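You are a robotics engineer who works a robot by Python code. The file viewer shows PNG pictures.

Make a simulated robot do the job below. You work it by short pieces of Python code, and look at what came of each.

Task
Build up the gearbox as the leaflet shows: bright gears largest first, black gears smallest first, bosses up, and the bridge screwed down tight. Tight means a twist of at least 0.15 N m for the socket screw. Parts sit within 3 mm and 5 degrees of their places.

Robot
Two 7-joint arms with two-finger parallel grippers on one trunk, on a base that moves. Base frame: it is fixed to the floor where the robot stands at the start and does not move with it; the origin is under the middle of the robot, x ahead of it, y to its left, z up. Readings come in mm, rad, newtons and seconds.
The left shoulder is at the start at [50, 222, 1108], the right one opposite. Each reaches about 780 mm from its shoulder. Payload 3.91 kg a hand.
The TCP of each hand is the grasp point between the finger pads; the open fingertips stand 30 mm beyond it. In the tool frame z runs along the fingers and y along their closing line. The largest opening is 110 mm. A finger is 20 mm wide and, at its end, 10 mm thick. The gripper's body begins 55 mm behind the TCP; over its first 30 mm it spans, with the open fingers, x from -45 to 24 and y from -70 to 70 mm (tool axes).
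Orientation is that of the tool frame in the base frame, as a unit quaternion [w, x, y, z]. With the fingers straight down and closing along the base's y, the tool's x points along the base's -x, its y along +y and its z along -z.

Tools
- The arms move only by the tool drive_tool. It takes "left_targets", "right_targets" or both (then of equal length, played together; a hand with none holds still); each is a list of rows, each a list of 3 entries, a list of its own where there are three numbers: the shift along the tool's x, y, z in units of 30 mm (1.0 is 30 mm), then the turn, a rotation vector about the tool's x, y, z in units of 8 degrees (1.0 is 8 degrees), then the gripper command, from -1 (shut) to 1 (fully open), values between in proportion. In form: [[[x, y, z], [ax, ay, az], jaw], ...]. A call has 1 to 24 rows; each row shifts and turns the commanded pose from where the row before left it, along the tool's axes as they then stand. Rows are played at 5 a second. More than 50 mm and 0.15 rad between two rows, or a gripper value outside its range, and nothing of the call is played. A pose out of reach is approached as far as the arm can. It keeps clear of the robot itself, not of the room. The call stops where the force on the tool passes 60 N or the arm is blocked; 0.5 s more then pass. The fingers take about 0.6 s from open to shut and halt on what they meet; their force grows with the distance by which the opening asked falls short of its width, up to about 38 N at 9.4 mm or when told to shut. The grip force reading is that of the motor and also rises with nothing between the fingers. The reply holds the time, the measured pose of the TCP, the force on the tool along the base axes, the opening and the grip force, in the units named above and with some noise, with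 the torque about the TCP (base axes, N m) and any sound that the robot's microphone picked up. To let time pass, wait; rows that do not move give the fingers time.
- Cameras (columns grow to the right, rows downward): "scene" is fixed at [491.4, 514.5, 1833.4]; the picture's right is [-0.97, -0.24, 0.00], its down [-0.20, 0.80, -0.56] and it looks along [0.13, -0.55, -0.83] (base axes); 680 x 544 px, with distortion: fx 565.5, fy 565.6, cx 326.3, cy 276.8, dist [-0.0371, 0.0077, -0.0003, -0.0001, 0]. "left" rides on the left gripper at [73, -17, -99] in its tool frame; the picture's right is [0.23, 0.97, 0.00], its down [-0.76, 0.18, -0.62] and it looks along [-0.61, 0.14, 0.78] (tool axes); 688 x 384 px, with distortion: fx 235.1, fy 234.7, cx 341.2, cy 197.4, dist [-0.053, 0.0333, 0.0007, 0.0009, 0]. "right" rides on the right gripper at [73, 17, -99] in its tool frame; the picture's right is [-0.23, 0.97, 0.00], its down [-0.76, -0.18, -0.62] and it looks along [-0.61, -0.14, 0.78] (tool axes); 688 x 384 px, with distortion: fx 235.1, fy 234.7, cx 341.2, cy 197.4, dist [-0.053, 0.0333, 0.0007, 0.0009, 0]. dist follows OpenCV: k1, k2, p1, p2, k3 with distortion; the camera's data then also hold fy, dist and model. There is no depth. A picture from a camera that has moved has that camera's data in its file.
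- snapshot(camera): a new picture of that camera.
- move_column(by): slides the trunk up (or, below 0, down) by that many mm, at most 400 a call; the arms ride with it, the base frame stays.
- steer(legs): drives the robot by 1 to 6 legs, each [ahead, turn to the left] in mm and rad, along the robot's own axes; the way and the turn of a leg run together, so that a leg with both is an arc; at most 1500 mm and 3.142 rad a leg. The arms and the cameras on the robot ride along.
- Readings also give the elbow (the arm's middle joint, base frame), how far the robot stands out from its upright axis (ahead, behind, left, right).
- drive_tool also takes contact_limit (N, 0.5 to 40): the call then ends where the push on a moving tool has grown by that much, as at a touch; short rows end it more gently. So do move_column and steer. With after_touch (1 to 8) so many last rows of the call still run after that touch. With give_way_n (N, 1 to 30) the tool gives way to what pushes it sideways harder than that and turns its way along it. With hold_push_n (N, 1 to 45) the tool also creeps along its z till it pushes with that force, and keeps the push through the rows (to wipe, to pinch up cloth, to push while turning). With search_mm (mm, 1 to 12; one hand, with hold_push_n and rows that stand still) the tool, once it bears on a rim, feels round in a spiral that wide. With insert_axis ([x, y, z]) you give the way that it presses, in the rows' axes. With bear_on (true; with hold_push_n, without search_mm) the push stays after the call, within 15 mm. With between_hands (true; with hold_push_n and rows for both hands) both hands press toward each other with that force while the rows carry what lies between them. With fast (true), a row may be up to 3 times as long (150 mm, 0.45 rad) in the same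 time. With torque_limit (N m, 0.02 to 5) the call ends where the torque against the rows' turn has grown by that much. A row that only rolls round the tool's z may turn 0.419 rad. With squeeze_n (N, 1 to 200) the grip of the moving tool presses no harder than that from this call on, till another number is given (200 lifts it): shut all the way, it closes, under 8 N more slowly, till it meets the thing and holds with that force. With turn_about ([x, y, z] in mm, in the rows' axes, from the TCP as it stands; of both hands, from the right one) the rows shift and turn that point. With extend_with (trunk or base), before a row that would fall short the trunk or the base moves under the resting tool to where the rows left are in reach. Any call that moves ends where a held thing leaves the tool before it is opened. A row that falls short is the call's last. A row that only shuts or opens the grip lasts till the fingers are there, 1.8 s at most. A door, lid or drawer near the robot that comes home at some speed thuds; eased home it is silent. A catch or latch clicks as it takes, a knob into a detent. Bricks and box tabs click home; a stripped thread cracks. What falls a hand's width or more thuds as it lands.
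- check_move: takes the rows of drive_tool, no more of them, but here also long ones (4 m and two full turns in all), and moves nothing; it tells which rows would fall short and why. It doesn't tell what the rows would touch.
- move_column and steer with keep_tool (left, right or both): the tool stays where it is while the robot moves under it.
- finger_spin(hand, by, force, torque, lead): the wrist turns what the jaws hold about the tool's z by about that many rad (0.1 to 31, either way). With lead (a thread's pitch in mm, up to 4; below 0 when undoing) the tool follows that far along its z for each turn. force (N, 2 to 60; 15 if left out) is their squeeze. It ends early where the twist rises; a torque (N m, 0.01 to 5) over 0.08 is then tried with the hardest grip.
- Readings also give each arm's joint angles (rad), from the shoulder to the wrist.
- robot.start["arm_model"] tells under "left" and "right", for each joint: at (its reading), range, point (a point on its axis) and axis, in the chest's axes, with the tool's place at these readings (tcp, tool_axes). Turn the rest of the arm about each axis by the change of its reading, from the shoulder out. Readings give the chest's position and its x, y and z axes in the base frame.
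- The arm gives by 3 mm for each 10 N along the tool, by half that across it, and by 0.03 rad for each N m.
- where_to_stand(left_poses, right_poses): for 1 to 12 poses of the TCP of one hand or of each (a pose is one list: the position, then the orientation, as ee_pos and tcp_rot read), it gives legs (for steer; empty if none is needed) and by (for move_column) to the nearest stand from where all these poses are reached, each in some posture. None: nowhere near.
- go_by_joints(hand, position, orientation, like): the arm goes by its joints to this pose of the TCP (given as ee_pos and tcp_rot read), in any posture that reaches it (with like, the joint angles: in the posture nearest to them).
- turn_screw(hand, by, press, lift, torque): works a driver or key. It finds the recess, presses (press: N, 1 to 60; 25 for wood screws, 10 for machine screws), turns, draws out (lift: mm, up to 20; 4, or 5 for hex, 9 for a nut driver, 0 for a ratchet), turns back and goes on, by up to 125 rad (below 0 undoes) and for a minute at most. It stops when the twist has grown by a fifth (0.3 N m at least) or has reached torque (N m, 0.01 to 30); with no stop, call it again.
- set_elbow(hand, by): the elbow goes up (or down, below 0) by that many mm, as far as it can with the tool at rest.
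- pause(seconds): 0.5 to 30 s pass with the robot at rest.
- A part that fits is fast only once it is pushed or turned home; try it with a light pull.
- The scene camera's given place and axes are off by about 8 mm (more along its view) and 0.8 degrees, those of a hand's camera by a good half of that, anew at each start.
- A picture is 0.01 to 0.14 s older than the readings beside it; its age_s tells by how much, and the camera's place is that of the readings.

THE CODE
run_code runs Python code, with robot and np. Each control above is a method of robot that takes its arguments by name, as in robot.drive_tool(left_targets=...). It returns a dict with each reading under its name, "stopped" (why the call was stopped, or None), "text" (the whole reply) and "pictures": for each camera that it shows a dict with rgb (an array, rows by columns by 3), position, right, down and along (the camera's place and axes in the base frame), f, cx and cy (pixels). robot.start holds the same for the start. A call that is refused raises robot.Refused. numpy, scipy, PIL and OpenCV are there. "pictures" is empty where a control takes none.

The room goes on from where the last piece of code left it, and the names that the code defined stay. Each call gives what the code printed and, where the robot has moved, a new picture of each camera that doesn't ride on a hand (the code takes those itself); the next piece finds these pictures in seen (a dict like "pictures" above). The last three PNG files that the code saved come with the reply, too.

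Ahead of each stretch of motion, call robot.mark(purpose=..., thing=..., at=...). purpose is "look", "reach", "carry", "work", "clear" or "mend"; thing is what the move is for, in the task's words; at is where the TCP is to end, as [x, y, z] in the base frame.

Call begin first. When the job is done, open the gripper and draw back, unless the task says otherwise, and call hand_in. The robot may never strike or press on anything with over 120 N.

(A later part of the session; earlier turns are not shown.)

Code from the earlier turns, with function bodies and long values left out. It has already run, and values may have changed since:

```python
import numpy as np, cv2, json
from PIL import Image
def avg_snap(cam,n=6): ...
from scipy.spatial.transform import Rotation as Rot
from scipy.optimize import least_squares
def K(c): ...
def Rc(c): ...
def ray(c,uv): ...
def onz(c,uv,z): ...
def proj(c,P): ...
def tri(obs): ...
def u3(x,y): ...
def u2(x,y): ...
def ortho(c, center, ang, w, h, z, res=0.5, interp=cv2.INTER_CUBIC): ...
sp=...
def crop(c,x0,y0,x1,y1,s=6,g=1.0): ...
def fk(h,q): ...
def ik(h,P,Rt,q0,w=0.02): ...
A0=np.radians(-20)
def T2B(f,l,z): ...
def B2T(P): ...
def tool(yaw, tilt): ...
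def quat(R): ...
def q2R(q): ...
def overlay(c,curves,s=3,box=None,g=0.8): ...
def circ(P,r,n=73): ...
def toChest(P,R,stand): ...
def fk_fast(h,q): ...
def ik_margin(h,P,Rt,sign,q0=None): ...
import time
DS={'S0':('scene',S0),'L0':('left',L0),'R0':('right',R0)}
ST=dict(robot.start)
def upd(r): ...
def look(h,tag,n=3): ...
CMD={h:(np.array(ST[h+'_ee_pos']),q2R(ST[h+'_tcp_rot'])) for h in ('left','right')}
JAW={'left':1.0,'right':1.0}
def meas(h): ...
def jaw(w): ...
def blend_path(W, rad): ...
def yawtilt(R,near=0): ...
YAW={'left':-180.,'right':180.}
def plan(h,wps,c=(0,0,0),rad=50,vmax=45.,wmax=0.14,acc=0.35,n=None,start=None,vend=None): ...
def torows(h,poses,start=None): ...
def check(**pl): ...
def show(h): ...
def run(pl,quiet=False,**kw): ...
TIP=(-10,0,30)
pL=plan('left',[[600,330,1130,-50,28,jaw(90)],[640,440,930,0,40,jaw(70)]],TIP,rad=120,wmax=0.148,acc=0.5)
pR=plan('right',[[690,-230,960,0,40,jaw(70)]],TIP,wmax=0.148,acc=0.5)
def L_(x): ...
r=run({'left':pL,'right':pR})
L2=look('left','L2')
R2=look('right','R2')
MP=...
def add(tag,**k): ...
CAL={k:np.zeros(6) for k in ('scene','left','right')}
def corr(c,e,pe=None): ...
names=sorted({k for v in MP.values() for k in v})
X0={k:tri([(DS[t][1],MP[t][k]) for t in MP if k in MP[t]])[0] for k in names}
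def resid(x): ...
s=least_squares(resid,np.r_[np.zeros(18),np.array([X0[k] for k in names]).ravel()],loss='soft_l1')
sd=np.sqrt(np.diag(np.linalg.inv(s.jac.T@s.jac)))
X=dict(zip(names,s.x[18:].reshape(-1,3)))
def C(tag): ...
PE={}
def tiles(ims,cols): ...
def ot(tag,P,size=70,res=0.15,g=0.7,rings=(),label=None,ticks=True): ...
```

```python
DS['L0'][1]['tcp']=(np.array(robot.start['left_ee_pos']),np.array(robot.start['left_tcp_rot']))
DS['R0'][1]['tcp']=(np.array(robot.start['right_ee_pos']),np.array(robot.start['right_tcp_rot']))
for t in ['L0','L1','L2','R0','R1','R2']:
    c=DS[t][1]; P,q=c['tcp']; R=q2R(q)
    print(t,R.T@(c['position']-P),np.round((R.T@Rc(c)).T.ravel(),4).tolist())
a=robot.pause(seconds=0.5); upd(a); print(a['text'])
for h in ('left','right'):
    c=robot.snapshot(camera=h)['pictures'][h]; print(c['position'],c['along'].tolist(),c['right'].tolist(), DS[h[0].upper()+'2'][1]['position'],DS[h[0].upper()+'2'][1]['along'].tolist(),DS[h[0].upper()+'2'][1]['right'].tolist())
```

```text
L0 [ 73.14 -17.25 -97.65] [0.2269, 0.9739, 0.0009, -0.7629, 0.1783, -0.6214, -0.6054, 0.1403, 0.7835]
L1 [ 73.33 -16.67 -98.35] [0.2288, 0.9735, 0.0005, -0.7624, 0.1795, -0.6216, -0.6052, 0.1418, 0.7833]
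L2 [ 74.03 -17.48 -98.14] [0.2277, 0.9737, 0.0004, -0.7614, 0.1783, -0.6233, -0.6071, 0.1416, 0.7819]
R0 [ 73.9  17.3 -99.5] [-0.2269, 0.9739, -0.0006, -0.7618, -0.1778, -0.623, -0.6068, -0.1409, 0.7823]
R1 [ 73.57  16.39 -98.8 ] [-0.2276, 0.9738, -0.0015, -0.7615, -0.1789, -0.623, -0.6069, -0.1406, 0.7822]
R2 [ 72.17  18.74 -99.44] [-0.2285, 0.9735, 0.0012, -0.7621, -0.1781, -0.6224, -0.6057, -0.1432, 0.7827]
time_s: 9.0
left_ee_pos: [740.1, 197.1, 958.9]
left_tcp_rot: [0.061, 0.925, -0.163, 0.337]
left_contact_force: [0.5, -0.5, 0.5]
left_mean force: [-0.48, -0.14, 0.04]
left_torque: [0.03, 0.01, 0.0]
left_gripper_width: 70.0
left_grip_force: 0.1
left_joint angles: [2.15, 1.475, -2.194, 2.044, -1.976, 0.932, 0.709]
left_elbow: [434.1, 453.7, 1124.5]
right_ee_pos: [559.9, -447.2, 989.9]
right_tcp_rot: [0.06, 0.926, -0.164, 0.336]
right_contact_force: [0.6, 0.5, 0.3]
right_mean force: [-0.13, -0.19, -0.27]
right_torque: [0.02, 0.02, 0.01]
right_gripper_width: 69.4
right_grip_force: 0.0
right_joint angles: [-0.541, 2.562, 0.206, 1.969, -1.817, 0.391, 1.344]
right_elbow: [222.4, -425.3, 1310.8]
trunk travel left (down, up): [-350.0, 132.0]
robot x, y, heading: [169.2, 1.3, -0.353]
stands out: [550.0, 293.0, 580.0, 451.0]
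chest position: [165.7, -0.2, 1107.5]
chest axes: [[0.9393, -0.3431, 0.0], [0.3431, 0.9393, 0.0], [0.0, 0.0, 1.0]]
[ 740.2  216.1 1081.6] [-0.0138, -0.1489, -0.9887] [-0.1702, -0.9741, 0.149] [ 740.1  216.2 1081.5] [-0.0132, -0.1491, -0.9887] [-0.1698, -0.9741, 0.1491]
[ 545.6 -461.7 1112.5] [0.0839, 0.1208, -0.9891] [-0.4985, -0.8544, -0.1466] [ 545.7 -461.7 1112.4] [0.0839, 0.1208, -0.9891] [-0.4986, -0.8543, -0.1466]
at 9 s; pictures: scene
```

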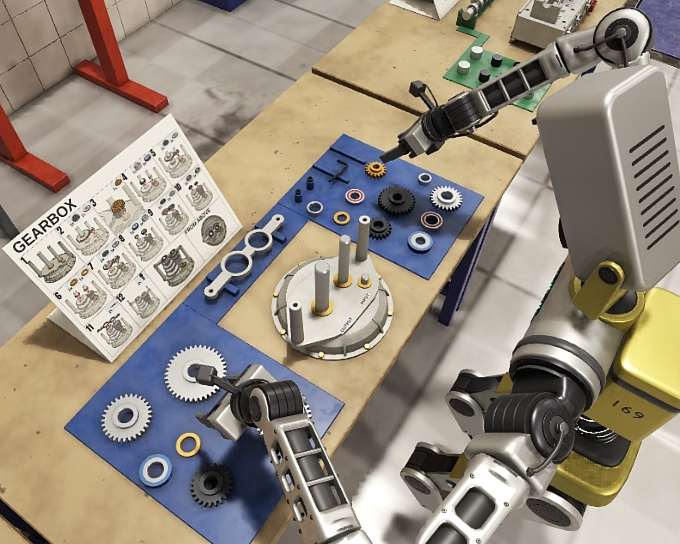

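```python
from scipy.ndimage import map_coordinates, gaussian_filter1d
RM={'left':np.array([[0.2278,0.9737,0],[-0.7618,0.1783,-0.6228],[-0.6064,0.1419,0.7824]]).T,'right':np.array([[-0.2278,0.9737,0],[-0.7618,-0.1783,-0.6228],[-0.6064,-0.1419,0.7824]]).T}
for h in RM:
    u,_,vt=np.linalg.svd(RM[h]); RM[h]=u@vt
PM={'left':np.array([73.36,-17.2,-98.7]),'right':np.array([73.36,17.2,-98.7])}
def toolcam(h,e=None):
    c=dict(DS['L0' if h=='left' else 'R0'][1]); c['position']=PM[h]; c['right'],c['down'],c['along']=RM[h].T
    return corr(c,CAL[h] if e is None else e)
def camtcp(h,c):
    R=Rc(c)@RM[h].T; return np.array(c['position'])-R@PM[h],R
FC=[('left',(10,35,30),(395.3,168.9)),('left',(-10,35,30),(385.3,192.4)),('left',(10,-35,30),(281.9,145.3)),('right',(10,-34.7,30),(281.3,162.1)),('right',(-10,-34.7,30),(291.9,186.4)),('right',(10,34.7,30),(395.3,138.9))]
for h,p,uv in FC: print(h,p,proj(toolcam(h),p)-uv)
def gmask(h,w,shape=(384,688)):
    m=np.zeros(shape,np.uint8)
    if h=='scene': return np.zeros((544,680),np.uint8)
    c=toolcam(h)
    for s in (1,-1):
        for box in ([(x,s*(w/2+y),z) for x in (-11,11) for y in (-.5,11) for z in (-55,30.5)],[(x,s*(w/2+y),z) for x in (-14,14) for y in (0,19) for z in (-55,8)]):
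            cv2.fillConvexPoly(m,cv2.convexHull(np.round(proj(c,np.array(box))).astype(np.int32)),1)
    poly=[(0,384),(88,292),(150,225),(510,278),(688,384)] if h=='left' else [(0,384),(120,332),(162,269),(519,214),(688,384)]
    cv2.fillPoly(m,[np.array(poly,np.int32)],1)
    return cv2.dilate(m,np.ones((3,3),np.uint8))
for t in DS:
    h,c=DS[t]; c['w']={'L2':70,'R2':69.4}.get(t,110)
CH={'lum':np.array([.33,.33,.34]),'red':np.array([0,.6,.4]),'yel':np.array([.7,.3,-.6]),'r':np.array([1.,0,0])}
def edges(tag,P,r,ch,pol,win=1.5,n=72,thr=8,cam=None,arc=None):
    c=cam or C(tag); h=DS[tag][0]; img=DS[tag][1]['rgbf']@CH[ch]
    if 'mask' not in DS[tag][1]: DS[tag][1]['mask']=gmask(h,DS[tag][1].get('w',110))
    m=DS[tag][1]['mask']
    t=np.linspace(0,2*np.pi,n,endpoint=False) if arc is None else np.radians(np.linspace(arc[0],arc[1],n))+A0
    u=np.c_[np.cos(t),np.sin(t),0*t]; v=np.c_[-np.sin(t),np.cos(t),0*t]
    p=proj(c,P+r*u); tg=proj(c,P+r*u+0.05*v)-p; nr=np.c_[tg[:,1],-tg[:,0]]; nr/=np.linalg.norm(nr,axis=1,keepdims=True)
    nr*=np.sign(((proj(c,P+(r+.1)*u)-p)*nr).sum(1))[:,None]
    s=np.arange(-win-1,win+1.01,0.1); Q=p[:,None]+nr[:,None]*s[None,:,None]
    ok=(Q[...,0].min(1)>1)&(Q[...,1].min(1)>1)&(Q[...,0].max(1)<img.shape[1]-2)&(Q[...,1].max(1)<img.shape[0]-2)&(((P+r*u-c['position'])@c['along'])>20)
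    ok&=map_coordinates(m,[Q[...,1],Q[...,0]],order=0).max(1)==0
    if not ok.any(): return np.zeros((0,2))
    I=map_coordinates(img,[Q[...,1],Q[...,0]],order=3,mode='nearest')
    g=gaussian_filter1d(I,4,axis=1,order=1,mode='nearest')*10; g=np.abs(g) if pol==0 else g*pol
    k=g[:,10:-10].argmax(1)+10; ok&=(k>10)&(k<len(s)-11)&(g[np.arange(n),k]>thr)
    return (p+nr*s[k][:,None])[ok]
def cres(c,E,P,r):
    Q=onz(c,E,P[2]); d=Q-P; rr=np.linalg.norm(d,axis=1); u=d/rr[:,None]
    p0=proj(c,P+r*u); tg=proj(c,P+r*u+0.05*np.c_[-u[:,1],u[:,0],0*rr])-p0; nr=np.c_[tg[:,1],-tg[:,0]]; nr/=np.linalg.norm(nr,axis=1,keepdims=True)
    return np.abs(((E-p0)*nr).sum(1))*np.sign(rr-r)
def fitc(tag,P,r,ch='lum',pol=0,win=(3,1.5),fixr=False,thr=8,arc=None,verbose=False):
    c=C(tag); P=np.array(P,float)
    for w in win:
        E=edges(tag,P,r,ch,pol,w,thr=thr,arc=arc)
        if len(E)<12: return None
        f=(lambda x: cres(c,E,np.r_[x[:2],P[2]],r if fixr else x[2]))
        s=least_squares(f,np.r_[P[:2],r],loss='cauchy',f_scale=0.25); P[:2]=s.x[:2]; r=r if fixr else s.x[2]
    return P,r,len(E),np.median(np.abs(s.fun))
# circles: part, radius, channel, polarity (outward)
CI=[('redL',22,'red',1),('redL',17.5,'red',-1),('redS',19.4,'red',1),('redS',15,'red',-1),('blueL',22,'r',-1),('blueR',21,'r',-1),('washL',22.3,'yel',-1),('washR',19.7,'yel',-1),('sleeveA',19.3,'r',-1),('sleeveB',16.5,'r',-1),
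('W1',14,'r',1),('W2',14,'r',1),('W3',14,'r',1),('W4',14,'r',1),('blueL',14,'r',1),('blueR',11.5,'r',1),('redS',11.5,'r',1),('redL',14,'r',1),('washL',14,'yel',1),('washR',11.5,'yel',1),('postL',3.5,'lum',1),('postR',3.5,'lum',1),('brL',3.8,'lum',1),('brR',3.8,'lum',1)]
for k,r,ch,pol in CI:
    o=[]
    for t in DS:
        if k in MP[t]:
            f=fitc(t,X[k],r,ch,pol,win=(1.5,1.2))
            if f: o.append('%s %s r%.1f n%d e%.2f'%(t,np.round(B2T(f[0]-X[k])[:2],1),f[1],f[2],f[3]))
    print(k,r,' | '.join(o))
```

```text
left (10, 35, 30) [ 0.82 -2.26]
left (-10, 35, 30) [-0.08 -0.98]
left (10, -35, 30) [ 2.09 -2.18]
right (10, -34.7, 30) [ 0.09 -1.63]
right (-10, -34.7, 30) [ 0.7  -0.65]
right (10, 34.7, 30) [-2.24 -2.36]
redL 22 S0 [-0.6  0.2] r22.0 n72 e0.01 | L0 [2.2 0.6] r21.9 n72 e0.01 | R0 [1.2 0.3] r21.9 n72 e0.02 | L1 [1.3 0.6] r21.9 n72 e0.09 | R1 [ 1.2 -1. ] r22.0 n72 e0.09
redL 17.5 S0 [-0.6  0.2] r18.1 n72 e0.01 | L0 [2.2 0.7] r17.8 n72 e0.11 | R0 [1.1 0.2] r18.0 n72 e0.02 | L1 [1.4 0.6] r17.9 n72 e0.11 | R1 [ 1.2 -1. ] r17.9 n72 e0.09
redS 19.4 S0 [-0.3  0.6] r19.0 n72 e0.02 | L0 [1.9 0.6] r18.8 n72 e0.10 | R0 [1.2 0.6] r19.1 n72 e0.01 | R1 [ 1.1 -0.7] r19.1 n72 e0.09 | R2 [0.3 0.8] r19.2 n72 e0.10
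redS 15 S0 [-0.3  0.6] r15.0 n72 e0.00 | L0 [1.6 0.5] r14.8 n67 e0.01 | R0 [1.  0.6] r14.9 n72 e0.01 | R1 [ 1.  -0.8] r15.0 n72 e0.01 | R2 [0.2 0.6] r14.8 n72 e0.11
blueL 22 S0 [-0.3  1.9] r21.7 n72 e0.10 | L0 [ 0.3 -4. ] r22.8 n72 e0.14 | R0 [-1.7 -1.7] r21.9 n72 e0.11 | L1 [ 0.4 -1.4] r22.1 n72 e0.12 | L2 [ 0.2 -0.2] r21.9 n72 e0.10
blueR 21 S0 [-0.9  0.7] r21.7 n72 e0.10 | L0 [1.9 0.6] r21.7 n72 e0.09 | R0 [ 0.6 -0.1] r21.8 n72 e0.09 | L1 [1.1 0.4] r21.6 n72 e0.09 | R1 [ 0.9 -1.2] r21.8 n72 e0.10
washL 22.3 S0 [-0.3  0.7] r21.9 n72 e0.09 | L0 [ 1.9 -1.5] r23.3 n72 e0.17 | R0 [0.2 0.2] r22.9 n52 e0.17 | L1 [1.1 0.4] r22.6 n72 e0.18 | L2 [ 0.1 -0.2] r22.1 n31 e0.01
washR 19.7 S0 [-0.4 -0.5] r19.3 n72 e0.09 | L0 [2.  1.1] r20.6 n35 e0.03 | R0 [1.1 0.2] r19.3 n72 e0.11 | L1 [ 0.9 -0.6] r19.5 n44 e0.02 | R2 [-0.1  0.9] r19.1 n39 e0.02
sleeveA 19.3 S0 [-0.4  0.6] r19.0 n72 e0.09 | R0 [0.6 0.2] r19.3 n72 e0.10 | L1 [0.7 0.1] r19.9 n62 e0.08 | R2 [0.3 0.9] r19.2 n72 e0.10
sleeveB 16.5 S0 [-1.1 -1.2] r16.2 n72 e0.10 | L0 [ 1.5 -0.2] r16.5 n51 e0.10 | R0 [ 0.8 -0.2] r16.2 n72 e0.09 | L1 [0.5 0.2] r16.2 n72 e0.12 | R1 [ 0.7 -1.3] r16.1 n72 e0.09
W1 14 S0 [-0.1  0.9] r14.5 n72 e0.10 | L0 [ 2.3 -0.6] r12.8 n72 e0.09 | L2 [0.3 0.2] r14.3 n72 e0.09
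W2 14 S0 [-0.7  1.1] r14.5 n72 e0.10 | L0 [ 1.7 -1.4] r13.3 n72 e0.12 | R0 [-0.6 -0.4] r14.1 n72 e0.11 | L1 [ 0.8 -0.6] r13.6 n72 e0.10
W3 14 S0 [0.2 1.2] r14.3 n72 e0.10 | L1 [ 0.8 -0.1] r12.9 n60 e0.09 | L2 [ 0.1 -0.2] r14.0 n68 e0.09
W4 14 S0 [-0.1 -2.1] r14.5 n72 e0.09 | R0 [ 1.9 -0.4] r14.1 n72 e0.10 | L1 [ 1.8 -0.7] r14.2 n72 e0.09 | R1 [ 1.8 -1.1] r14.3 n72 e0.08
blueL 14 S0 [-0.9  1.9] r14.4 n72 e0.11 | L0 [ 0.4 -3. ] r12.1 n72 e0.12 | R0 [-1.8 -2.3] r13.8 n72 e0.09 | L1 [ 0.8 -1. ] r13.4 n72 e0.12 | L2 [ 0.  -0.5] r13.9 n72 e0.01
blueR 11.5 S0 [-1.   1.1] r11.3 n72 e0.09 | L0 [1.3 0.8] r10.9 n72 e0.09 | R0 [ 0.1 -0.4] r11.3 n72 e0.10 | L1 [0.9 0.9] r11.1 n72 e0.10 | R1 [ 0.4 -1.6] r11.4 n72 e0.10
redS 11.5 S0 [-0.6  0.6] r10.9 n72 e0.09 | L0 [0.9 0.6] r10.1 n72 e0.17 | R0 [0.8 0.4] r10.5 n72 e0.09 | R1 [ 0.7 -0.9] r10.8 n72 e0.09 | R2 [0.  0.3] r11.3 n72 e0.10
redL 14 S0 [-0.7  0.5] r14.1 n72 e0.10 | L0 [1.7 0.9] r13.9 n72 e0.13 | R0 [0.9 0. ] r14.1 n72 e0.09 | L1 [1.1 1.1] r14.0 n72 e0.14 | R1 [ 0.9 -1.1] r14.2 n72 e0.10
washL 14 S0 [-0.4  0.6] r14.6 n72 e0.09 | L0 [ 1.3 -2.3] r11.6 n72 e0.13 | R0 [-0.9 -0.1] r13.5 n69 e0.13 | L1 [ 0.3 -0.7] r12.6 n72 e0.15 | L2 [-0.2 -0.6] r14.1 n25 e0.07
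washR 11.5 S0 [-0.7 -0.3] r11.2 n72 e0.09 | L0 [ 1.1 -1.2] r9.5 n39 e0.03 | R0 [0.2 0.1] r10.4 n72 e0.09 | L1 [0.7 0.2] r10.3 n50 e0.08 | R2 [-0.5  0.3] r11.4 n46 e0.09
postL 3.5 S0 [-1.8  1. ] r4.2 n72 e0.10 | L0 [ 0.5 -0.8] r3.4 n72 e0.06 | L1 [-0.3  0.1] r3.6 n72 e0.10
postR 3.5 S0 [-1.3 -0.3] r4.2 n72 e0.07 | R0 [0.6 0.8] r3.4 n72 e0.09 | L1 [ 0.1 -0.3] r3.7 n61 e0.09 | R1 [ 0.4 -0.1] r4.0 n72 e0.10
brL 3.8 S0 [-0.4 -0.1] r4.5 n72 e0.08 | L1 [ 0.5 -1.9] r4.0 n72 e0.04 | R1 [-0.2 -2.6] r4.2 n72 e0.10 | L2 [-0.9  0.2] r3.9 n72 e0.16 | R2 [0.4 0.7] r4.7 n45 e0.08
brR 3.8 S0 [-0.7  0.2] r4.3 n72 e0.03 | L1 [ 0.3 -0.9] r3.7 n72 e0.04 | R2 [ 0.1 -0.1] r4.3 n72 e0.10
at 9 s; pictures: none, as the robot has not moved
```

```python
XC={k:X[k].copy() for k in X}
RAD={(k,r):r for k,r,_,_ in CI}
EDG=[]
def collect(tag,lst,win=(1.8,1.2),minn=25):
    global EDG
    EDG=[e for e in EDG if not(e[0]==tag and (e[1],e[2]) in [(l[0],l[1]) for l in lst])]
    for k,r,ch,pol in lst:
        RAD.setdefault((k,r),r)
        f=fitc(tag,XC[k],RAD[(k,r)],ch,pol,win=win)
        if f and f[2]>=minn and f[3]<0.2:
            E=edges(tag,f[0],f[1],ch,pol,1.0); e=cres(C(tag),E,f[0],f[1]); E=E[np.abs(e)<0.4]
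            EDG.append((tag,k,r,E[::2],pol))
good={('redL',22),('redL',17.5),('redS',19.4),('redS',15),('blueL',22),('blueR',21),('postL',3.5),('postR',3.5),('brL',3.8),('brR',3.8)}
for t in DS:
    lst=[c for c in CI if c[0] in MP[t] and ((c[0],c[1]) in good or (t in ('S0','L2','R2') or (t[0]=='R' and c[0] in ('W4','sleeveA','sleeveB','washR')) or (t=='L1' and c[0] in('W4','sleeveB','W2','W1'))))]
    collect(t,lst)
def BA(tags=None,pose_sd=(0.5,0.04),use_mp=True,verbose=True):
    tags=tags or sorted({e[0] for e in EDG}|set(MP))
    ED=[e for e in EDG if e[0] in tags]
    nm=sorted({e[1] for e in ED}|{k for t in tags for k in MP.get(t,{})}); rk=sorted({(e[1],e[2]) for e in ED}); ht=[t for t in tags if DS[t][0]!='scene']
    x0=np.r_[np.concatenate(list(CAL.values())),FG,np.concatenate([PE.get(t,np.zeros(6)) for t in ht]),np.concatenate([XC[k] for k in nm]),[RAD[k] for k in rk]]
    i1=18+len(FG); i2=i1+6*len(ht); i3=i2+3*len(nm)
    blocks=[]
    def cidx(t):
        j=list(CAL).index(DS[t][0]); o=list(range(6*j,6*j+6))
        if t in ht: j=ht.index(t); o+=list(range(i1+6*j,i1+6*j+6))
        return o
    def cam(t,v): return corr(DS[t][1],v[:6],v[6:12] if t in ht else None)
    for t,k,r,E,pol in ED:
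        ci=cidx(t); j=nm.index(k); idx=ci+[i2+3*j,i2+3*j+1,i2+3*j+2,i3+rk.index((k,r))]
        def f(v,t=t,E=E,n=len(ci)):
            e=cres(cam(t,v),E,v[n:n+3],v[n+3]); m=e.mean()
            return (e-0.75*m)/(0.13*np.sqrt(len(E)/2))
        blocks.append((idx,f))
    if use_mp:
      for t in tags:
        for k,uv in MP.get(t,{}).items():
            ci=cidx(t); j=nm.index(k)
            blocks.append((ci+[i2+3*j,i2+3*j+1,i2+3*j+2],lambda v,t=t,uv=uv,n=len(ci):(proj(cam(t,v),v[n:n+3])-uv)/0.8))
    for h,p,uv in FC:
        j=list(CAL).index(h)
        blocks.append((list(range(6*j,6*j+6))+[18,19,20],lambda v,h=h,p=p,uv=uv:(proj(toolcam(h,v[:6]),[np.sign(p[0])*v[6],p[1]+np.sign(p[1])*v[8],v[7]])-uv)/0.35))
    sig=np.r_[[10,10,15,1,1,1]+[5,5,5,.6,.6,.6]*2,1,1.5,.5,np.tile([pose_sd[0]]*3+[pose_sd[1]]*3,len(ht))]; mu=np.zeros(len(sig)); mu[18:21]=[10,30,0]
    x=x0.copy()
    for it in range(4):
        H=np.zeros((len(x),len(x))); g=np.zeros(len(x)); tot=0;nn=0
        for idx,f in blocks:
            v=x[idx]; e=f(v); J=np.array([(f(v+1e-3*np.eye(len(v))[a])-e)/1e-3 for a in range(len(v))]).T
            w=1/(1+(e@e)/6); H[np.ix_(idx,idx)]+=w*J.T@J; g[idx]+=w*J.T@e; tot+=e@e; nn+=1
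        H[np.arange(i2),np.arange(i2)]+=1/sig**2; g[:i2]+=(x[:i2]-mu)/sig**2
        H[np.arange(i2,len(x)),np.arange(i2,len(x))]+=1/25.**2
        x-=np.linalg.solve(H,g)
    sd=np.sqrt(np.diag(np.linalg.inv(H)))
    for i,k in enumerate(CAL): CAL[k]=x[6*i:6*i+6]; print(k,CAL[k],sd[6*i:6*i+6])
    FG[:]=x[18:21]; print('finger',FG,sd[18:21],'chi/block',tot/nn)
    for j,t in enumerate(ht):
        PE[t]=x[i1+6*j:i1+6*j+6]
        if verbose: print(t,B2T(PE[t][:3]),PE[t][3:])
    for j,k in enumerate(nm):
        XC[k]=x[i2+3*j:i2+3*j+3]
        if verbose: print(k,B2T(XC[k]),sd[i2+3*j:i2+3*j+3],[round(x[i3+a],1) for a,q in enumerate(rk) if q[0]==k])
    for j,k in enumerate(rk): RAD[k]=x[i3+j]
FG=np.array([10,30,0.])
t0=time.time(); BA(); print(time.time()-t0)
```

```text
scene [ 0.73 -0.76  0.75  0.75  0.06 -0.38] [2.   1.93 1.99 0.08 0.09 0.06]
left [ 1.35 -3.2  -0.88  0.31  0.46  0.01] [0.19 0.74 1.53 0.08 0.05 0.06]
right [ 0.68 -0.66  1.41 -0.1   0.06  0.1 ] [0.19 0.76 1.52 0.08 0.04 0.06]
finger [ 9.45 29.94  0.5 ] [0.14 0.98 0.31] chi/block 1.4407021863974783
L0 [-0.61  0.03  0.45] [0.03 0.01 0.01]
L1 [ 0.54 -0.26 -0.09] [-0.02 -0.01 -0.02]
L2 [-0.24 -0.12 -0.05] [-0.    0.    0.02]
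R0 [ 0.03  0.03 -0.16] [-0.01 -0.   -0.04]
R1 [-0.06  0.72 -0.03] [ 0.03 -0.01  0.01]
R2 [ 0.34 -0.4  -0.13] [-0.02  0.    0.02]
B1 [650.24 436.36 834.72] [1.09 0.9  3.04] []
B2 [ 651.8  -117.21  838.51] [1.38 1.59 3.09] []
B3 [592.87 539.66 842.28] [1.42 1.25 2.56] []
B4 [ 661.16 -216.85  839.27] [0.91 0.83 2.12] []
W1 [756.85 396.29 841.08] [1.   0.83 2.25] [np.float64(14.3)]
W2 [564.15 373.61 841.07] [0.74 0.48 1.62] [np.float64(14.2)]
W3 [801.93 537.04 841.09] [1.02 0.57 1.69] [np.float64(14.1)]
W4 [ 565.81 -288.2   839.56] [0.64 0.5  1.68] [np.float64(14.2)]
blueL [689.86 577.84 835.47] [0.83 0.62 1.61] [np.float64(14.1), np.float64(22.0)]
blueR [ 553.41 -133.92  834.52] [0.62 0.37 1.63] [np.float64(11.1), np.float64(21.6)]
brI [849.01  75.29 848.91] [1.05 0.91 1.66] []
brL [847.82 241.57 848.19] [0.73 0.44 1.53] [np.float64(4.4)]
brO [848.37 154.28 847.96] [1.04 0.8  1.63] []
brR [850.81   4.18 847.43] [0.71 0.43 1.53] [np.float64(4.3)]
idler [ 756.52 -276.5   838.45] [1.04 1.12 2.27] []
inL [799.1  284.77 819.92] [1.09 0.84 1.68] []
inR [802.7  -52.91 820.33] [1.06 1.04 1.76] []
matL_farL [891.1  616.12 819.83] [2.27 1.4  3.18] []
matL_nearL [482.88 612.61 819.85] [ 6.79 18.26 15.84] []
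matL_nearR [486.47 284.84 820.07] [1.1  1.02 2.35] []
matR_far [ 901.67 -352.94  819.38] [1.57 1.91 2.61] []
matR_nearL [491.01 -58.66 819.69] [0.86 0.76 2.39] []
matR_nearR [ 492.93 -355.62  822.85] [ 2.3   3.98 13.31] []
postL [625.37 238.85 988.37] [0.71 0.38 1.58] [np.float64(3.8)]
postR [628.37   1.67 987.78] [0.65 0.32 1.59] [np.float64(4.0)]
redL [ 562.11 -205.12  832.29] [0.62 0.39 1.63] [np.float64(14.5), np.float64(17.7), np.float64(22.0)]
redS [ 750.59 -168.6   832.63] [0.66 0.38 1.55] [np.float64(11.4), np.float64(14.8), np.float64(18.9)]
scr1 [ 861.77 -138.78  850.5 ] [1.82 1.01 2.57] []
scr2 [860.18 -88.79 851.35] [1.7  1.05 2.34] []
shaftI [ 626.13   74.08 1001.58] [1.14 0.67 1.9 ] []
shaftO [ 626.79  151.81 1000.59] [1.14 0.78 1.83] []
sleeveA [808.05 -82.59 834.8 ] [0.7  0.42 1.55] [np.float64(18.9)]
sleeveB [ 639.31 -316.39  833.8 ] [0.68 0.56 1.68] [np.float64(15.9)]
stub [586.28  53.89 888.27] [1.17 0.89 2.36] []
washL [675.21 510.59 829.42] [0.81 0.54 1.73] [np.float64(13.9), np.float64(22.1)]
washR [740.22 -95.48 828.22] [0.65 0.37 1.54] [np.float64(11.2), np.float64(19.0)]
7.194278001785278
at 9 s; pictures: none, as the robot has not moved
```

```python
def plan(h,wps,c=TIP,rad=50,vmax=45.,wmax=0.14,acc=0.35,n=None,start=None):
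    """wps: [f,l,z,yaw,tilt,jaw] of the tool point c, in table axes; the jaw value holds on the way to its waypoint."""
    c=np.array(c,float); P,R=start or CMD[h]
    y,t=yawtilt(R,YAW[h]); w0=np.r_[B2T(P+R@c),y,t,0]
    res=Rot.from_matrix(tool(y,t).T@R).as_rotvec()
    D=blend_path([w0]+[np.r_[w[:5],i+1] for i,w in enumerate(wps)],rad)
    Rs=Rot.from_matrix(np.array([tool(d[3],d[4]) for d in D]))
    Ps=np.array([T2B(*d[:3]) for d in D])-Rs.apply(c)
    ds=np.maximum(np.linalg.norm(np.diff(Ps,axis=0),axis=1)/vmax,(Rs[:-1].inv()*Rs[1:]).magnitude()/wmax)+1e-9
    s=np.r_[0,np.cumsum(ds)]; S=s[-1]
    def prof(N):
        k=np.arange(N)+.5
        return np.minimum(1,np.minimum(k*acc*1.3,(N-k)*acc*1.3))
    if n is None:
        n=1
        while prof(n).sum()<S: n+=1
    v=prof(n); sk=np.cumsum(v)/v.sum()*S
    out=[]
    for x in sk:
        d=np.array([np.interp(x,s,D[:,j]) for j in range(6)])
        Rk=tool(d[3],d[4])@Rot.from_rotvec(res*(1-x/S)).as_matrix()
        out.append((T2B(*d[:3])-Rk@c,Rk,float(wps[int(np.clip(np.ceil(d[5]-1e-6)-1,0,len(wps)-1))][5]),d[3]))
    return out
def look(h,tag,n=3):
    c=avg_snap(h,n)
    if h!='scene': c['tcp']=(np.array(ST[h+'_ee_pos']),np.array(ST[h+'_tcp_rot'])); c['w']=ST[h+'_gripper_width']; c['cmd']=CMD[h]
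    DS[tag]=(h,c)
    if h!='scene':
        P,R=camtcp(h,c); print(tag,'cam-cmd',B2T(P-CMD[h][0]),B2T(np.degrees(Rot.from_matrix(R@CMD[h][1].T).as_rotvec())),'read-cmd',B2T(c['tcp'][0]-CMD[h][0]))
    return c
def big(c,name='a.png'): Image.fromarray(c['rgb']).resize((1376,768),Image.LANCZOS).save(name)
TIP=(-9.5,0,30)
p=B2T(XC['B1'])
robot.mark(purpose='reach',thing='smallest black gear',at=L_(T2B(p[0]-12,p[1],863)))
run({'left':plan('left',[[p[0],p[1],865,0,40,jaw(54)]],TIP)})
c=look('left','L3'); big(c)
XC['B1'][2]=840
tiles([ot('L3',XC['B1'],g=.5),ot('L2',XC['B1'],g=.5),ot('S0',XC['B1'],g=.5)],3).save('b.png')
```

```text
left t 10.4 tcpT [636.97 434.89 894.2 ] yt [-0.05 40.07] err [-1.26 -1.48  0.11] [-0.17 -0.07 -0.05] F [ 0.62 -0.52 -0.7 ] w 54.3 g 0.0 q [ 1.94  1.41 -2.2   1.99 -2.15  0.76  0.85]
L3 cam-cmd [-2.44 -1.52 -0.82] [-0.14  0.11 -0.05] read-cmd [-1.26 -1.48  0.11]
at 10 s; pictures: scene, a.png, b.png
```

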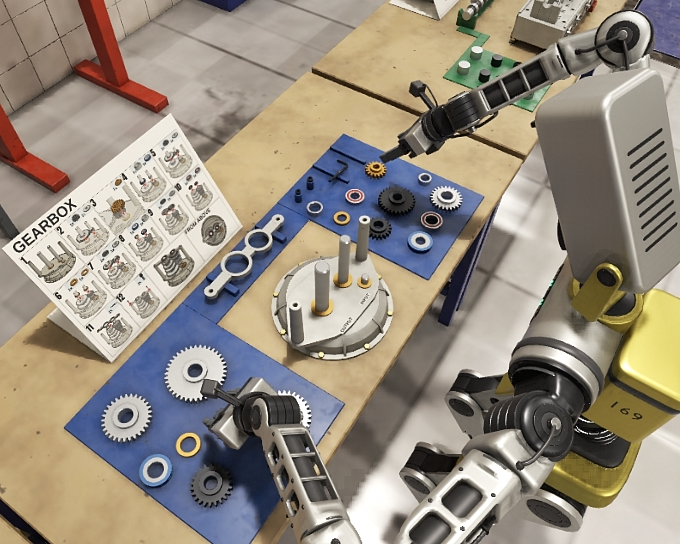

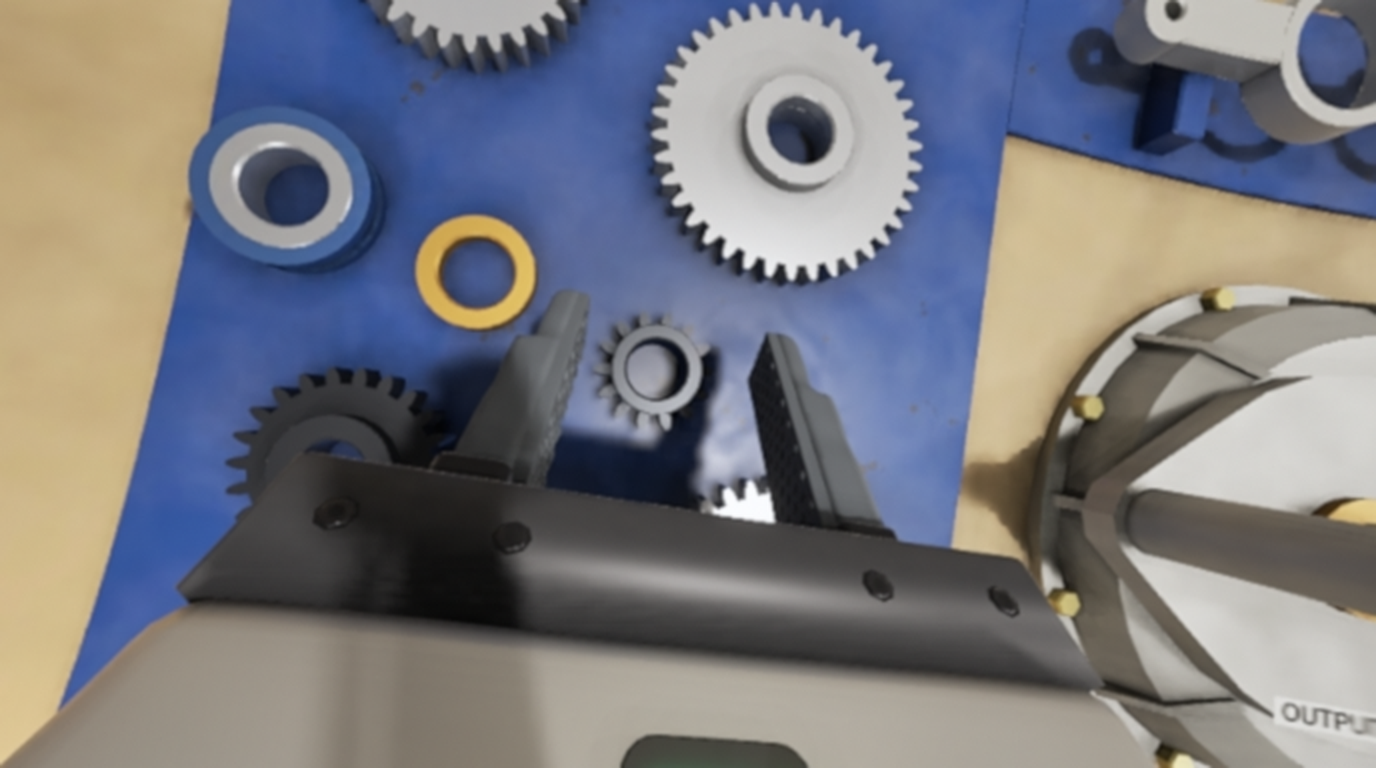

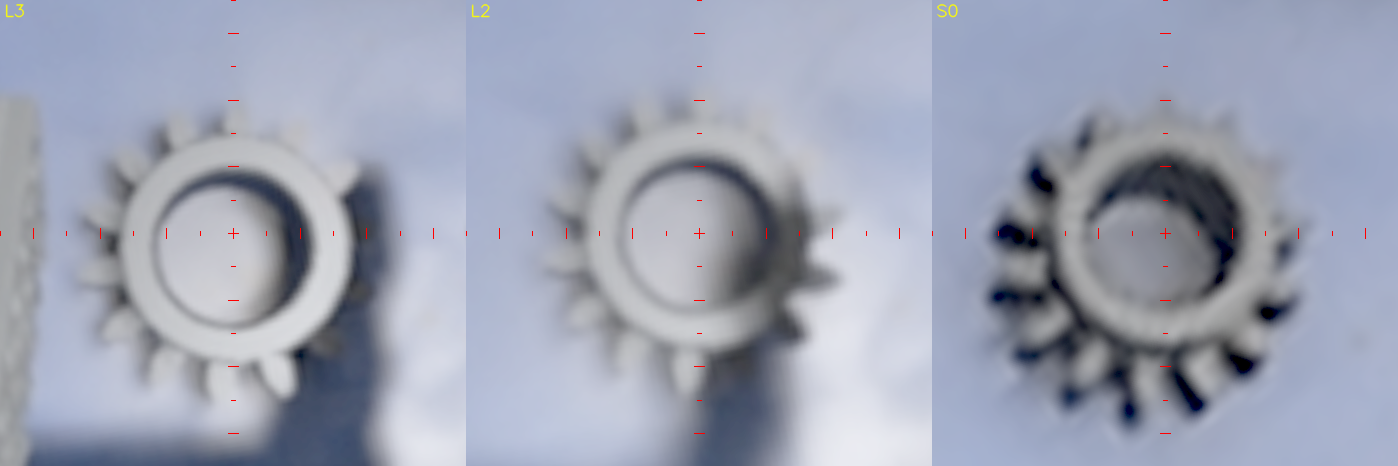

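```python
def fuse(tag):
    h,c=DS[tag]
    if h=='scene' or 'raw' in c: return
    c['raw']={k:c[k] for k in ('position','right','down','along')}
    P1,R1_=camtcp(h,c); P2,R2_=c['tcp'][0],q2R(c['tcp'][1])
    P=(P1+P2)/2; R=R2_@Rot.from_rotvec(0.4*Rot.from_matrix(R2_.T@R1_).as_rotvec()).as_matrix()
    c['position']=P+R@PM[h]; c['right'],c['down'],c['along']=(R@RM[h]).T
for t in DS: fuse(t)
PE.clear()
CI+=[('B1',17,'lum',-1),('B1',11.7,'lum',1)]
collect('L3',[c for c in CI if c[0] in ('blueL','washL','W1','brL','B1')],win=(3.5,1.5,1.2))
collect('L2',[c for c in CI if c[0] in ('B1',)],win=(2,1.2))
print([(e[0],e[1],e[2],len(e[3])) for e in EDG if e[0]=='L3' or e[1]=='B1'])
BA(pose_sd=(0.5,0.08))
def truetcp(tag):
    h,c=DS[tag]; return camtcp(h,corr(c,np.zeros(6),PE.get(tag)))
def cmp(tag):
    h,c=DS[tag]; P,R=truetcp(tag); Pr,Rr=camtcp(h,c['raw']); rv=lambda A:B2T(np.degrees(Rot.from_matrix(A@R.T).as_rotvec()))
    print(tag,'read-true',B2T(c['tcp'][0]-P),rv(q2R(c['tcp'][1])),'cam-true',B2T(Pr-P),rv(Rr),*(('cmd-true',B2T(c['cmd'][0]-P),rv(c['cmd'][1])) if 'cmd' in c else ()))
DS['L2'][1]['cmd']=pL[-1][:2]; DS['R2'][1]['cmd']=pR[-1][:2]
for t in DS:
    if t!='S0': cmp(t)
```

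```text
[('L3', 'blueL', 22, 35), ('L3', 'washL', 22.3, 31), ('L3', 'W1', 14, 32), ('L3', 'blueL', 14, 36), ('L3', 'washL', 14, 35), ('L3', 'brL', 3.8, 22), ('L3', 'B1', 11.7, 34), ('L2', 'B1', 17, 20), ('L2', 'B1', 11.7, 32)]
scene [ 2.02 -0.47  0.63  0.77  0.01 -0.44] [1.96 1.94 2.04 0.08 0.09 0.06]
left [ 1.4  -3.14 -1.01  0.36  0.46 -0.07] [0.21 0.74 1.55 0.09 0.06 0.07]
right [ 0.74 -0.76  0.71 -0.16  0.07  0.03] [0.21 0.77 1.55 0.09 0.06 0.07]
finger [ 9.48 30.05  0.61] [0.14 0.98 0.32] chi/block 1.643547140615381
L0 [-0.54 -0.19  0.34] [ 0.04  0.04 -0.02]
L1 [ 0.33  0.05 -0.07] [-0.01 -0.03  0.01]
L2 [-0.59 -0.15  0.13] [0.02 0.03 0.02]
L3 [ 0.6   0.   -0.33] [-0.02 -0.03  0.03]
R0 [-0.04  0.24 -0.05] [ 0.01 -0.01 -0.03]
R1 [ 0.16  0.61 -0.05] [ 0.07 -0.04  0.  ]
R2 [ 0.09 -0.55  0.04] [-0.03  0.    0.02]
B1 [649.79 436.13 835.84] [0.71 0.54 3.  ] [np.float64(12.5), np.float64(16.8)]
B2 [ 651.73 -117.    839.19] [1.39 1.6  3.09] []
B3 [592.06 539.45 842.63] [1.41 1.24 2.55] []
B4 [ 661.26 -216.61  839.91] [0.93 0.85 2.12] []
W1 [756.32 396.37 841.27] [0.84 0.66 1.8 ] [np.float64(14.2)]
W2 [563.55 373.43 841.51] [0.72 0.47 1.62] [np.float64(14.1)]
W3 [801.03 537.12 841.54] [0.99 0.56 1.69] [np.float64(14.1)]
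W4 [ 565.97 -288.    840.28] [0.67 0.54 1.69] [np.float64(14.2)]
blueL [688.95 577.74 835.86] [0.8 0.6 1.6] [np.float64(14.0), np.float64(22.1)]
blueR [ 553.4  -133.82  835.22] [0.64 0.41 1.63] [np.float64(11.1), np.float64(21.6)]
brI [848.7   75.66 849.45] [1.07 0.94 1.66] []
brL [847.23 241.75 848.71] [0.73 0.47 1.53] [np.float64(4.2)]
brO [847.95 154.58 848.47] [1.05 0.82 1.64] []
brR [850.53   4.54 848.09] [0.71 0.47 1.53] [np.float64(4.3)]
idler [ 756.79 -276.19  839.02] [1.05 1.15 2.27] []
inL [798.54 284.9  820.37] [1.08 0.85 1.68] []
inR [802.63 -52.53 820.85] [1.09 1.05 1.78] []
matL_farL [890.13 616.27 820.2 ] [2.26 1.39 3.18] []
matL_nearL [482.1  612.62 819.86] [ 6.77 18.26 15.85] []
matL_nearR [486.05 284.62 820.51] [1.09 1.02 2.35] []
matR_far [ 902.1  -352.49  819.96] [1.6  1.98 2.62] []
matR_nearL [490.96 -58.7  820.34] [0.87 0.78 2.39] []
matR_nearR [ 493.25 -355.53  823.23] [ 2.33  4.   13.32] []
postL [624.84 238.85 988.9 ] [0.69 0.39 1.58] [np.float64(3.8)]
postR [628.06   1.83 988.39] [0.65 0.33 1.59] [np.float64(4.0)]
redL [ 562.18 -204.97  833.03] [0.64 0.43 1.63] [np.float64(14.5), np.float64(17.7), np.float64(22.0)]
redS [ 750.64 -168.26  833.29] [0.67 0.42 1.55] [np.float64(11.4), np.float64(14.8), np.float64(18.9)]
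scr1 [ 861.71 -138.32  851.25] [1.83 1.04 2.58] []
scr2 [860.04 -88.36 852.07] [1.7  1.07 2.34] []
shaftI [ 625.75   74.19 1002.16] [1.14 0.68 1.9 ] []
shaftO [ 626.33  151.86 1001.09] [1.13 0.79 1.83] []
sleeveA [807.93 -82.22 835.54] [0.71 0.45 1.55] [np.float64(18.9)]
sleeveB [ 639.5  -316.12  834.52] [0.71 0.61 1.69] [np.float64(15.9)]
stub [586.02  53.92 888.86] [1.17 0.9  2.36] []
washL [674.34 510.47 829.83] [0.78 0.51 1.71] [np.float64(14.0), np.float64(22.1)]
washR [740.14 -95.18 828.95] [0.67 0.41 1.54] [np.float64(11.2), np.float64(19.0)]
L0 read-true [0.53 0.28 0.29] [ 0.02 -0.07  0.04] cam-true [ 0.71  0.07 -0.89] [-0.08 -0.02 -0.02]
R0 read-true [ 0.3  -0.25 -0.36] [-0.03  0.01  0.  ] cam-true [-0.23 -0.21  0.46] [ 0.01 -0.    0.06]
L1 read-true [-0.31 -0.32  0.27] [ 0.02 -0.   -0.03] cam-true [-0.43  0.2  -0.19] [-0.03  0.07  0.02]
R1 read-true [-0.11 -0.42  0.  ] [-0.11  0.02 -0.01] cam-true [-0.25 -1.08  0.13] [-0.03 -0.01  0.01]
L2 read-true [ 0.28 -0.03 -0.11] [-0.02 -0.06 -0.02] cam-true [ 1.06  0.28 -0.13] [ 0.   -0.01 -0.02] cmd-true [0.64 1.53 0.49] [0.16 0.01 0.03]
R2 read-true [0.54 1.3  0.05] [ 0.    0.03 -0.03] cam-true [-0.76 -0.07 -0.11] [ 0.07 -0.01 -0.02] cmd-true [-0.23 -0.09 -0.34] [ 0.05 -0.08  0.08]
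L3 read-true [-0.09  0.04  0.79] [-0.   -0.04 -0.03] cam-true [-1.26  0.   -0.14] [ 0.03  0.14 -0.03] cmd-true [1.17 1.52 0.68] [0.17 0.03 0.02]
at 10 s; pictures: none, as the robot has not moved
```

```python
def setpe(tag,P,R):
    h,c=DS[tag]; pc=P+R@PM[h]; Rn=R@RM[h]
    PE[tag]=np.r_[pc-c['position'],np.degrees(Rot.from_matrix(Rn@Rc(c).T).as_rotvec())]
def see(h,tag,gp=0.6,gr=0.35,n=3):
    c=look(h,tag,n); fuse(tag); P,R=camtcp(h,c); Pc,Rc_=CMD[h]
    CMD[h]=(Pc+gp*(P-Pc),Rot.from_rotvec(gr*Rot.from_matrix(R@Rc_.T).as_rotvec()).as_matrix()@Rc_)
    setpe(tag,*CMD[h]); return c
def tip(h,c=None): 
    P,R=CMD[h]; return B2T(P+R@np.array(TIP if c is None else c))
def hold(h,j,n=1): P,R=CMD[h]; return [(P,R,j,YAW[h])]*n
def then(h,poses,wps,**k):
    y,j=YAW[h],JAW[h]; YAW[h]=poses[-1][3]
    o=plan(h,wps,start=poses[-1][:2],**k); YAW[h]=y
    return poses+o
CMD['left']=truetcp('L3'); CMD['right']=truetcp('R2')
f=fitc('L3',np.r_[XC['B1'][:2],840],17,'lum',0,win=(2,1.2),thr=4); print(B2T(f[0]),f[1:])
p=B2T(f[0]); print(tip('left'))
robot.mark(purpose='reach',thing='smallest black gear',at=L_(T2B(p[0]-12,p[1],863)))
ps=plan('left',[[p[0],p[1],834,0,40,jaw(54)]],TIP,vmax=20)
ps+=[ps[-1][:2]+(-1.,0)]
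r=run({'left':ps})
c=see('left','L4'); big(c)
```

```text
[649.34 435.97 840.  ] (np.float64(16.861344208807246), 72, np.float64(0.299366064449575))
[649.08 434.76 864.32]
left t 12.5 tcpT [638.03 436.97 864.4 ] yt [-0.12 40.04] err [0.69 1.   1.31] [-0.03 -0.04 -0.12] F [-0.5  -0.08  3.1 ] w 32.5 g 38.0 q [ 1.85  1.38 -2.21  1.96 -2.25  0.68  0.94]
L4 cam-cmd [0.91 1.77 0.75] [ 0.01 -0.04 -0.13] read-cmd [0.69 1.   1.31]
at 13 s; pictures: scene, a.png
```

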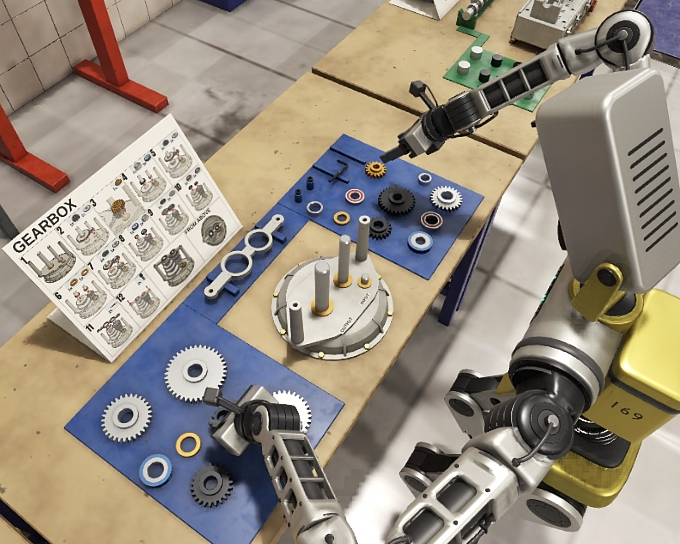

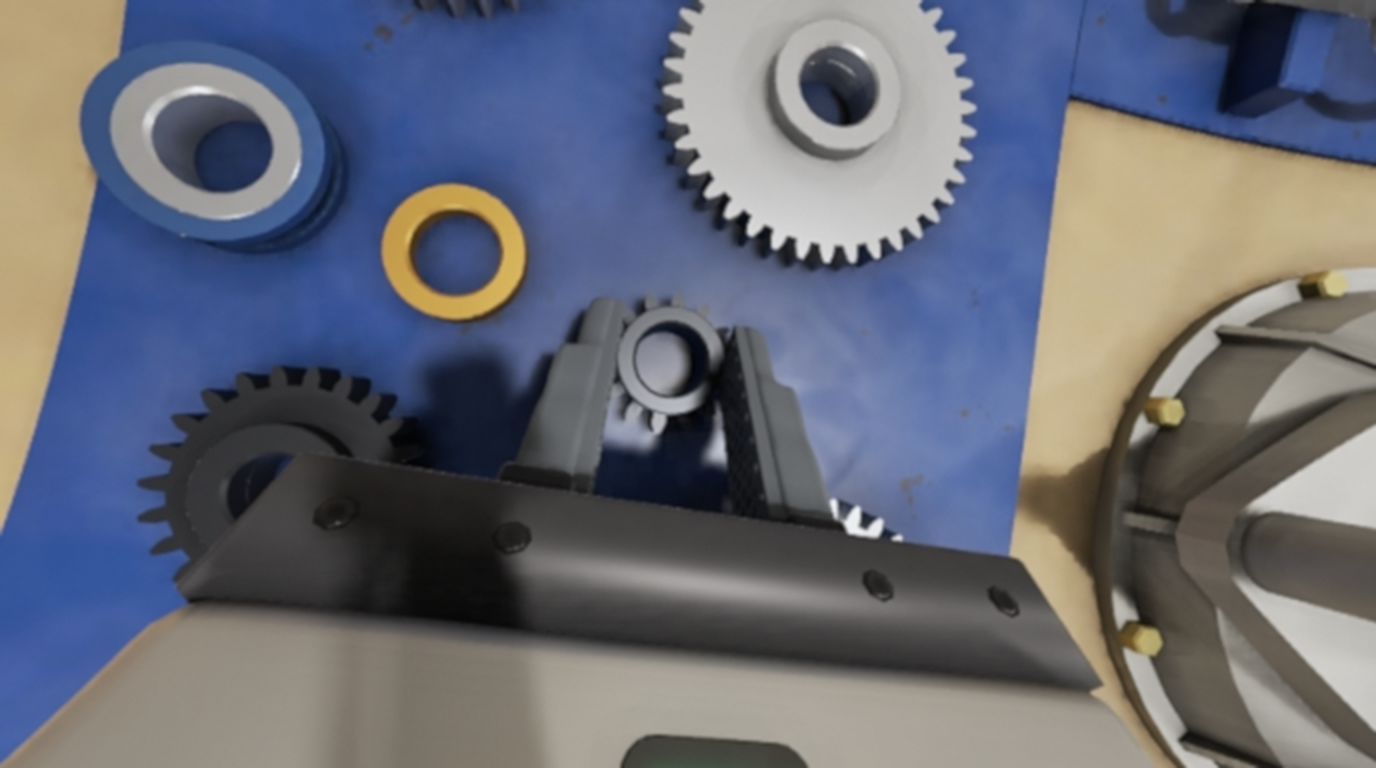

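```python
f=fitc('L4',np.r_[XC['B1'][:2],840],17,'lum',0,win=(2.5,1.2),thr=4); print(B2T(f[0]),f[1:],tip('left'))
f=fitc('L4',np.r_[XC['B1'][:2],840],11.7,'lum',1,win=(2.5,1.2),thr=4); print(B2T(f[0]),f[1:])
t=tip('left'); sI=B2T(XC['shaftI'])
ps=plan('left',[[t[0],t[1],905,0,40,-1],[630,330,1050,0,40,-1],[sI[0],sI[1],1050,0,40,-1],[sI[0],sI[1],1028,0,40,-1]],TIP,rad=[45,90,20])
print(len(ps)); check(left=ps)
robot.mark(purpose='carry',thing='smallest black gear',at=L_(T2B(sI[0]-12,sI[1],905)))
r=run({'left':ps})
c=see('left','L5'); big(c)
```

```text
[651.1  436.67 840.  ] (np.float64(16.909540078517484), 40, np.float64(0.20262834898637985)) [649.83 436.79 834.62]
[651.32 436.92 840.  ] (np.float64(12.339139147156233), 67, np.float64(0.09637495957507086))
14
every row is in reach
left t 15.8 tcpT [ 613.4    73.95 1056.3 ] yt [ 0.08 39.97] err [-0.35 -0.24 -0.79] [0.14 0.03 0.08] F [ 0.37  0.45 -1.1 ] w 32.5 g 37.6 q [ 2.11  0.33 -1.78  1.94 -1.81  1.38  1.65]
L5 cam-cmd [-1.01 -1.26 -0.45] [-0.02  0.06 -0.18] read-cmd [-0.35 -0.24 -0.79]
at 16 s; pictures: scene, a.png
```

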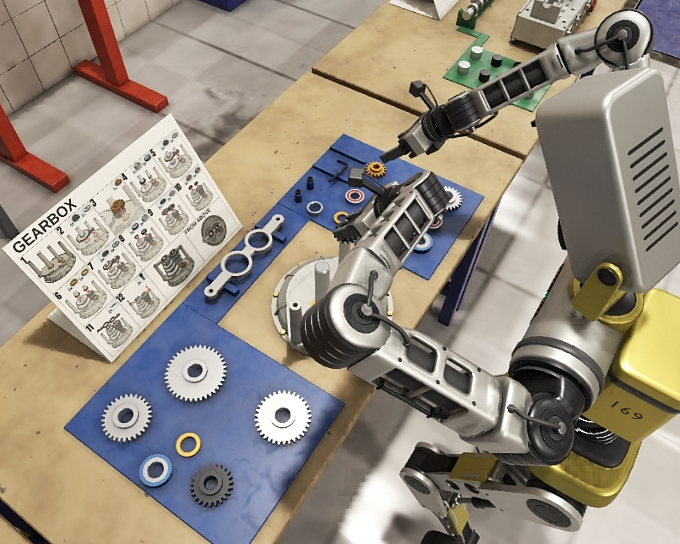

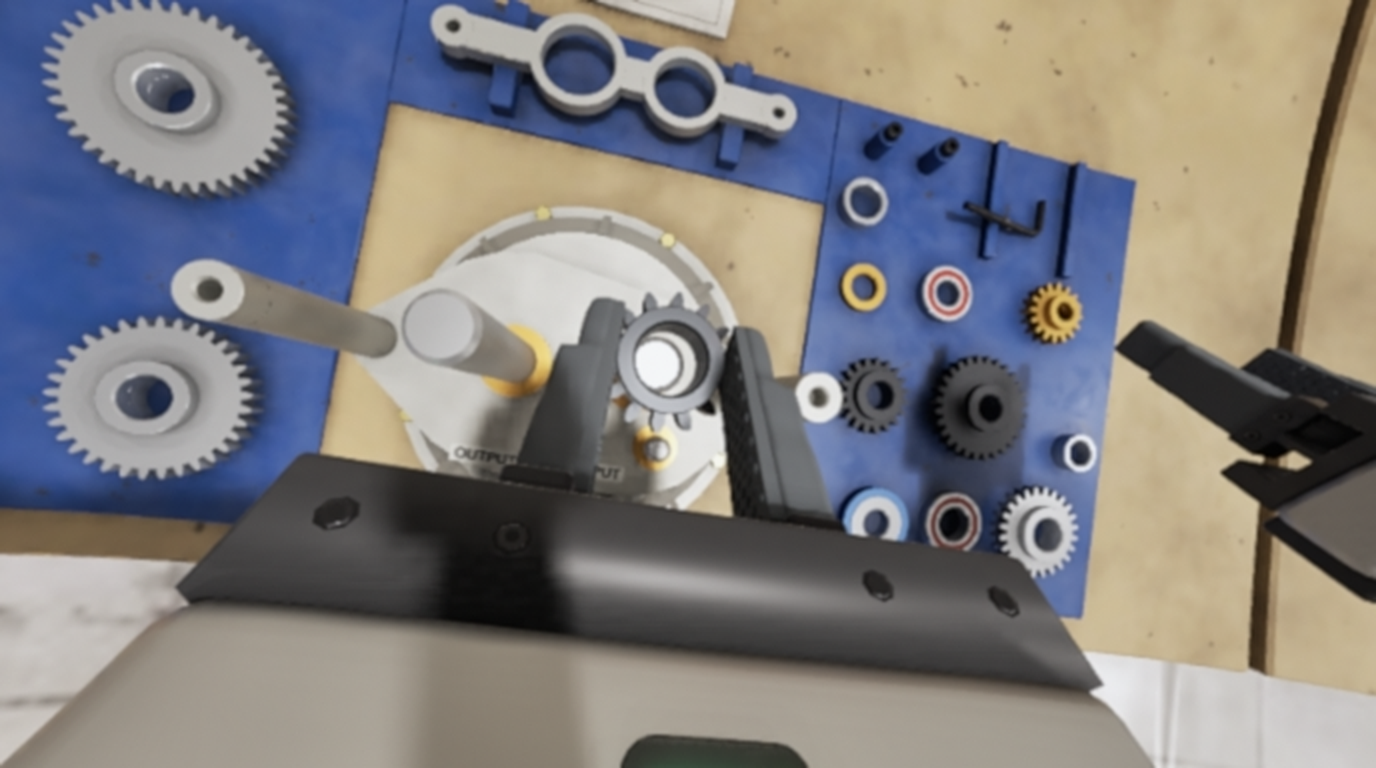

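```python
t=tip('left'); print(t)
G=T2B(t[0]+1.4,t[1],t[2]+5.4)
tiles([ot('L5',G,50,0.1),ot('L5',XC['shaftI'],50,.1,g=1.5),ot('L5',XC['shaftO'],50,.1,g=1.),ot('L5',XC['postR'],50,.1,g=1.),ot('L5',XC['postL'],50,.1,g=1.),ot('L5',XC['stub'],50,.1,g=1.),ot('L1',XC['shaftI'],50,.1,g=1.),ot('L1',XC['shaftO'],50,.1,g=1.),ot('S0',XC['shaftO'],50,.1,g=1.)],3).save('b.png')
```

```text
[ 625.34   73.76 1027.62]
at 16 s; pictures: b.png
```

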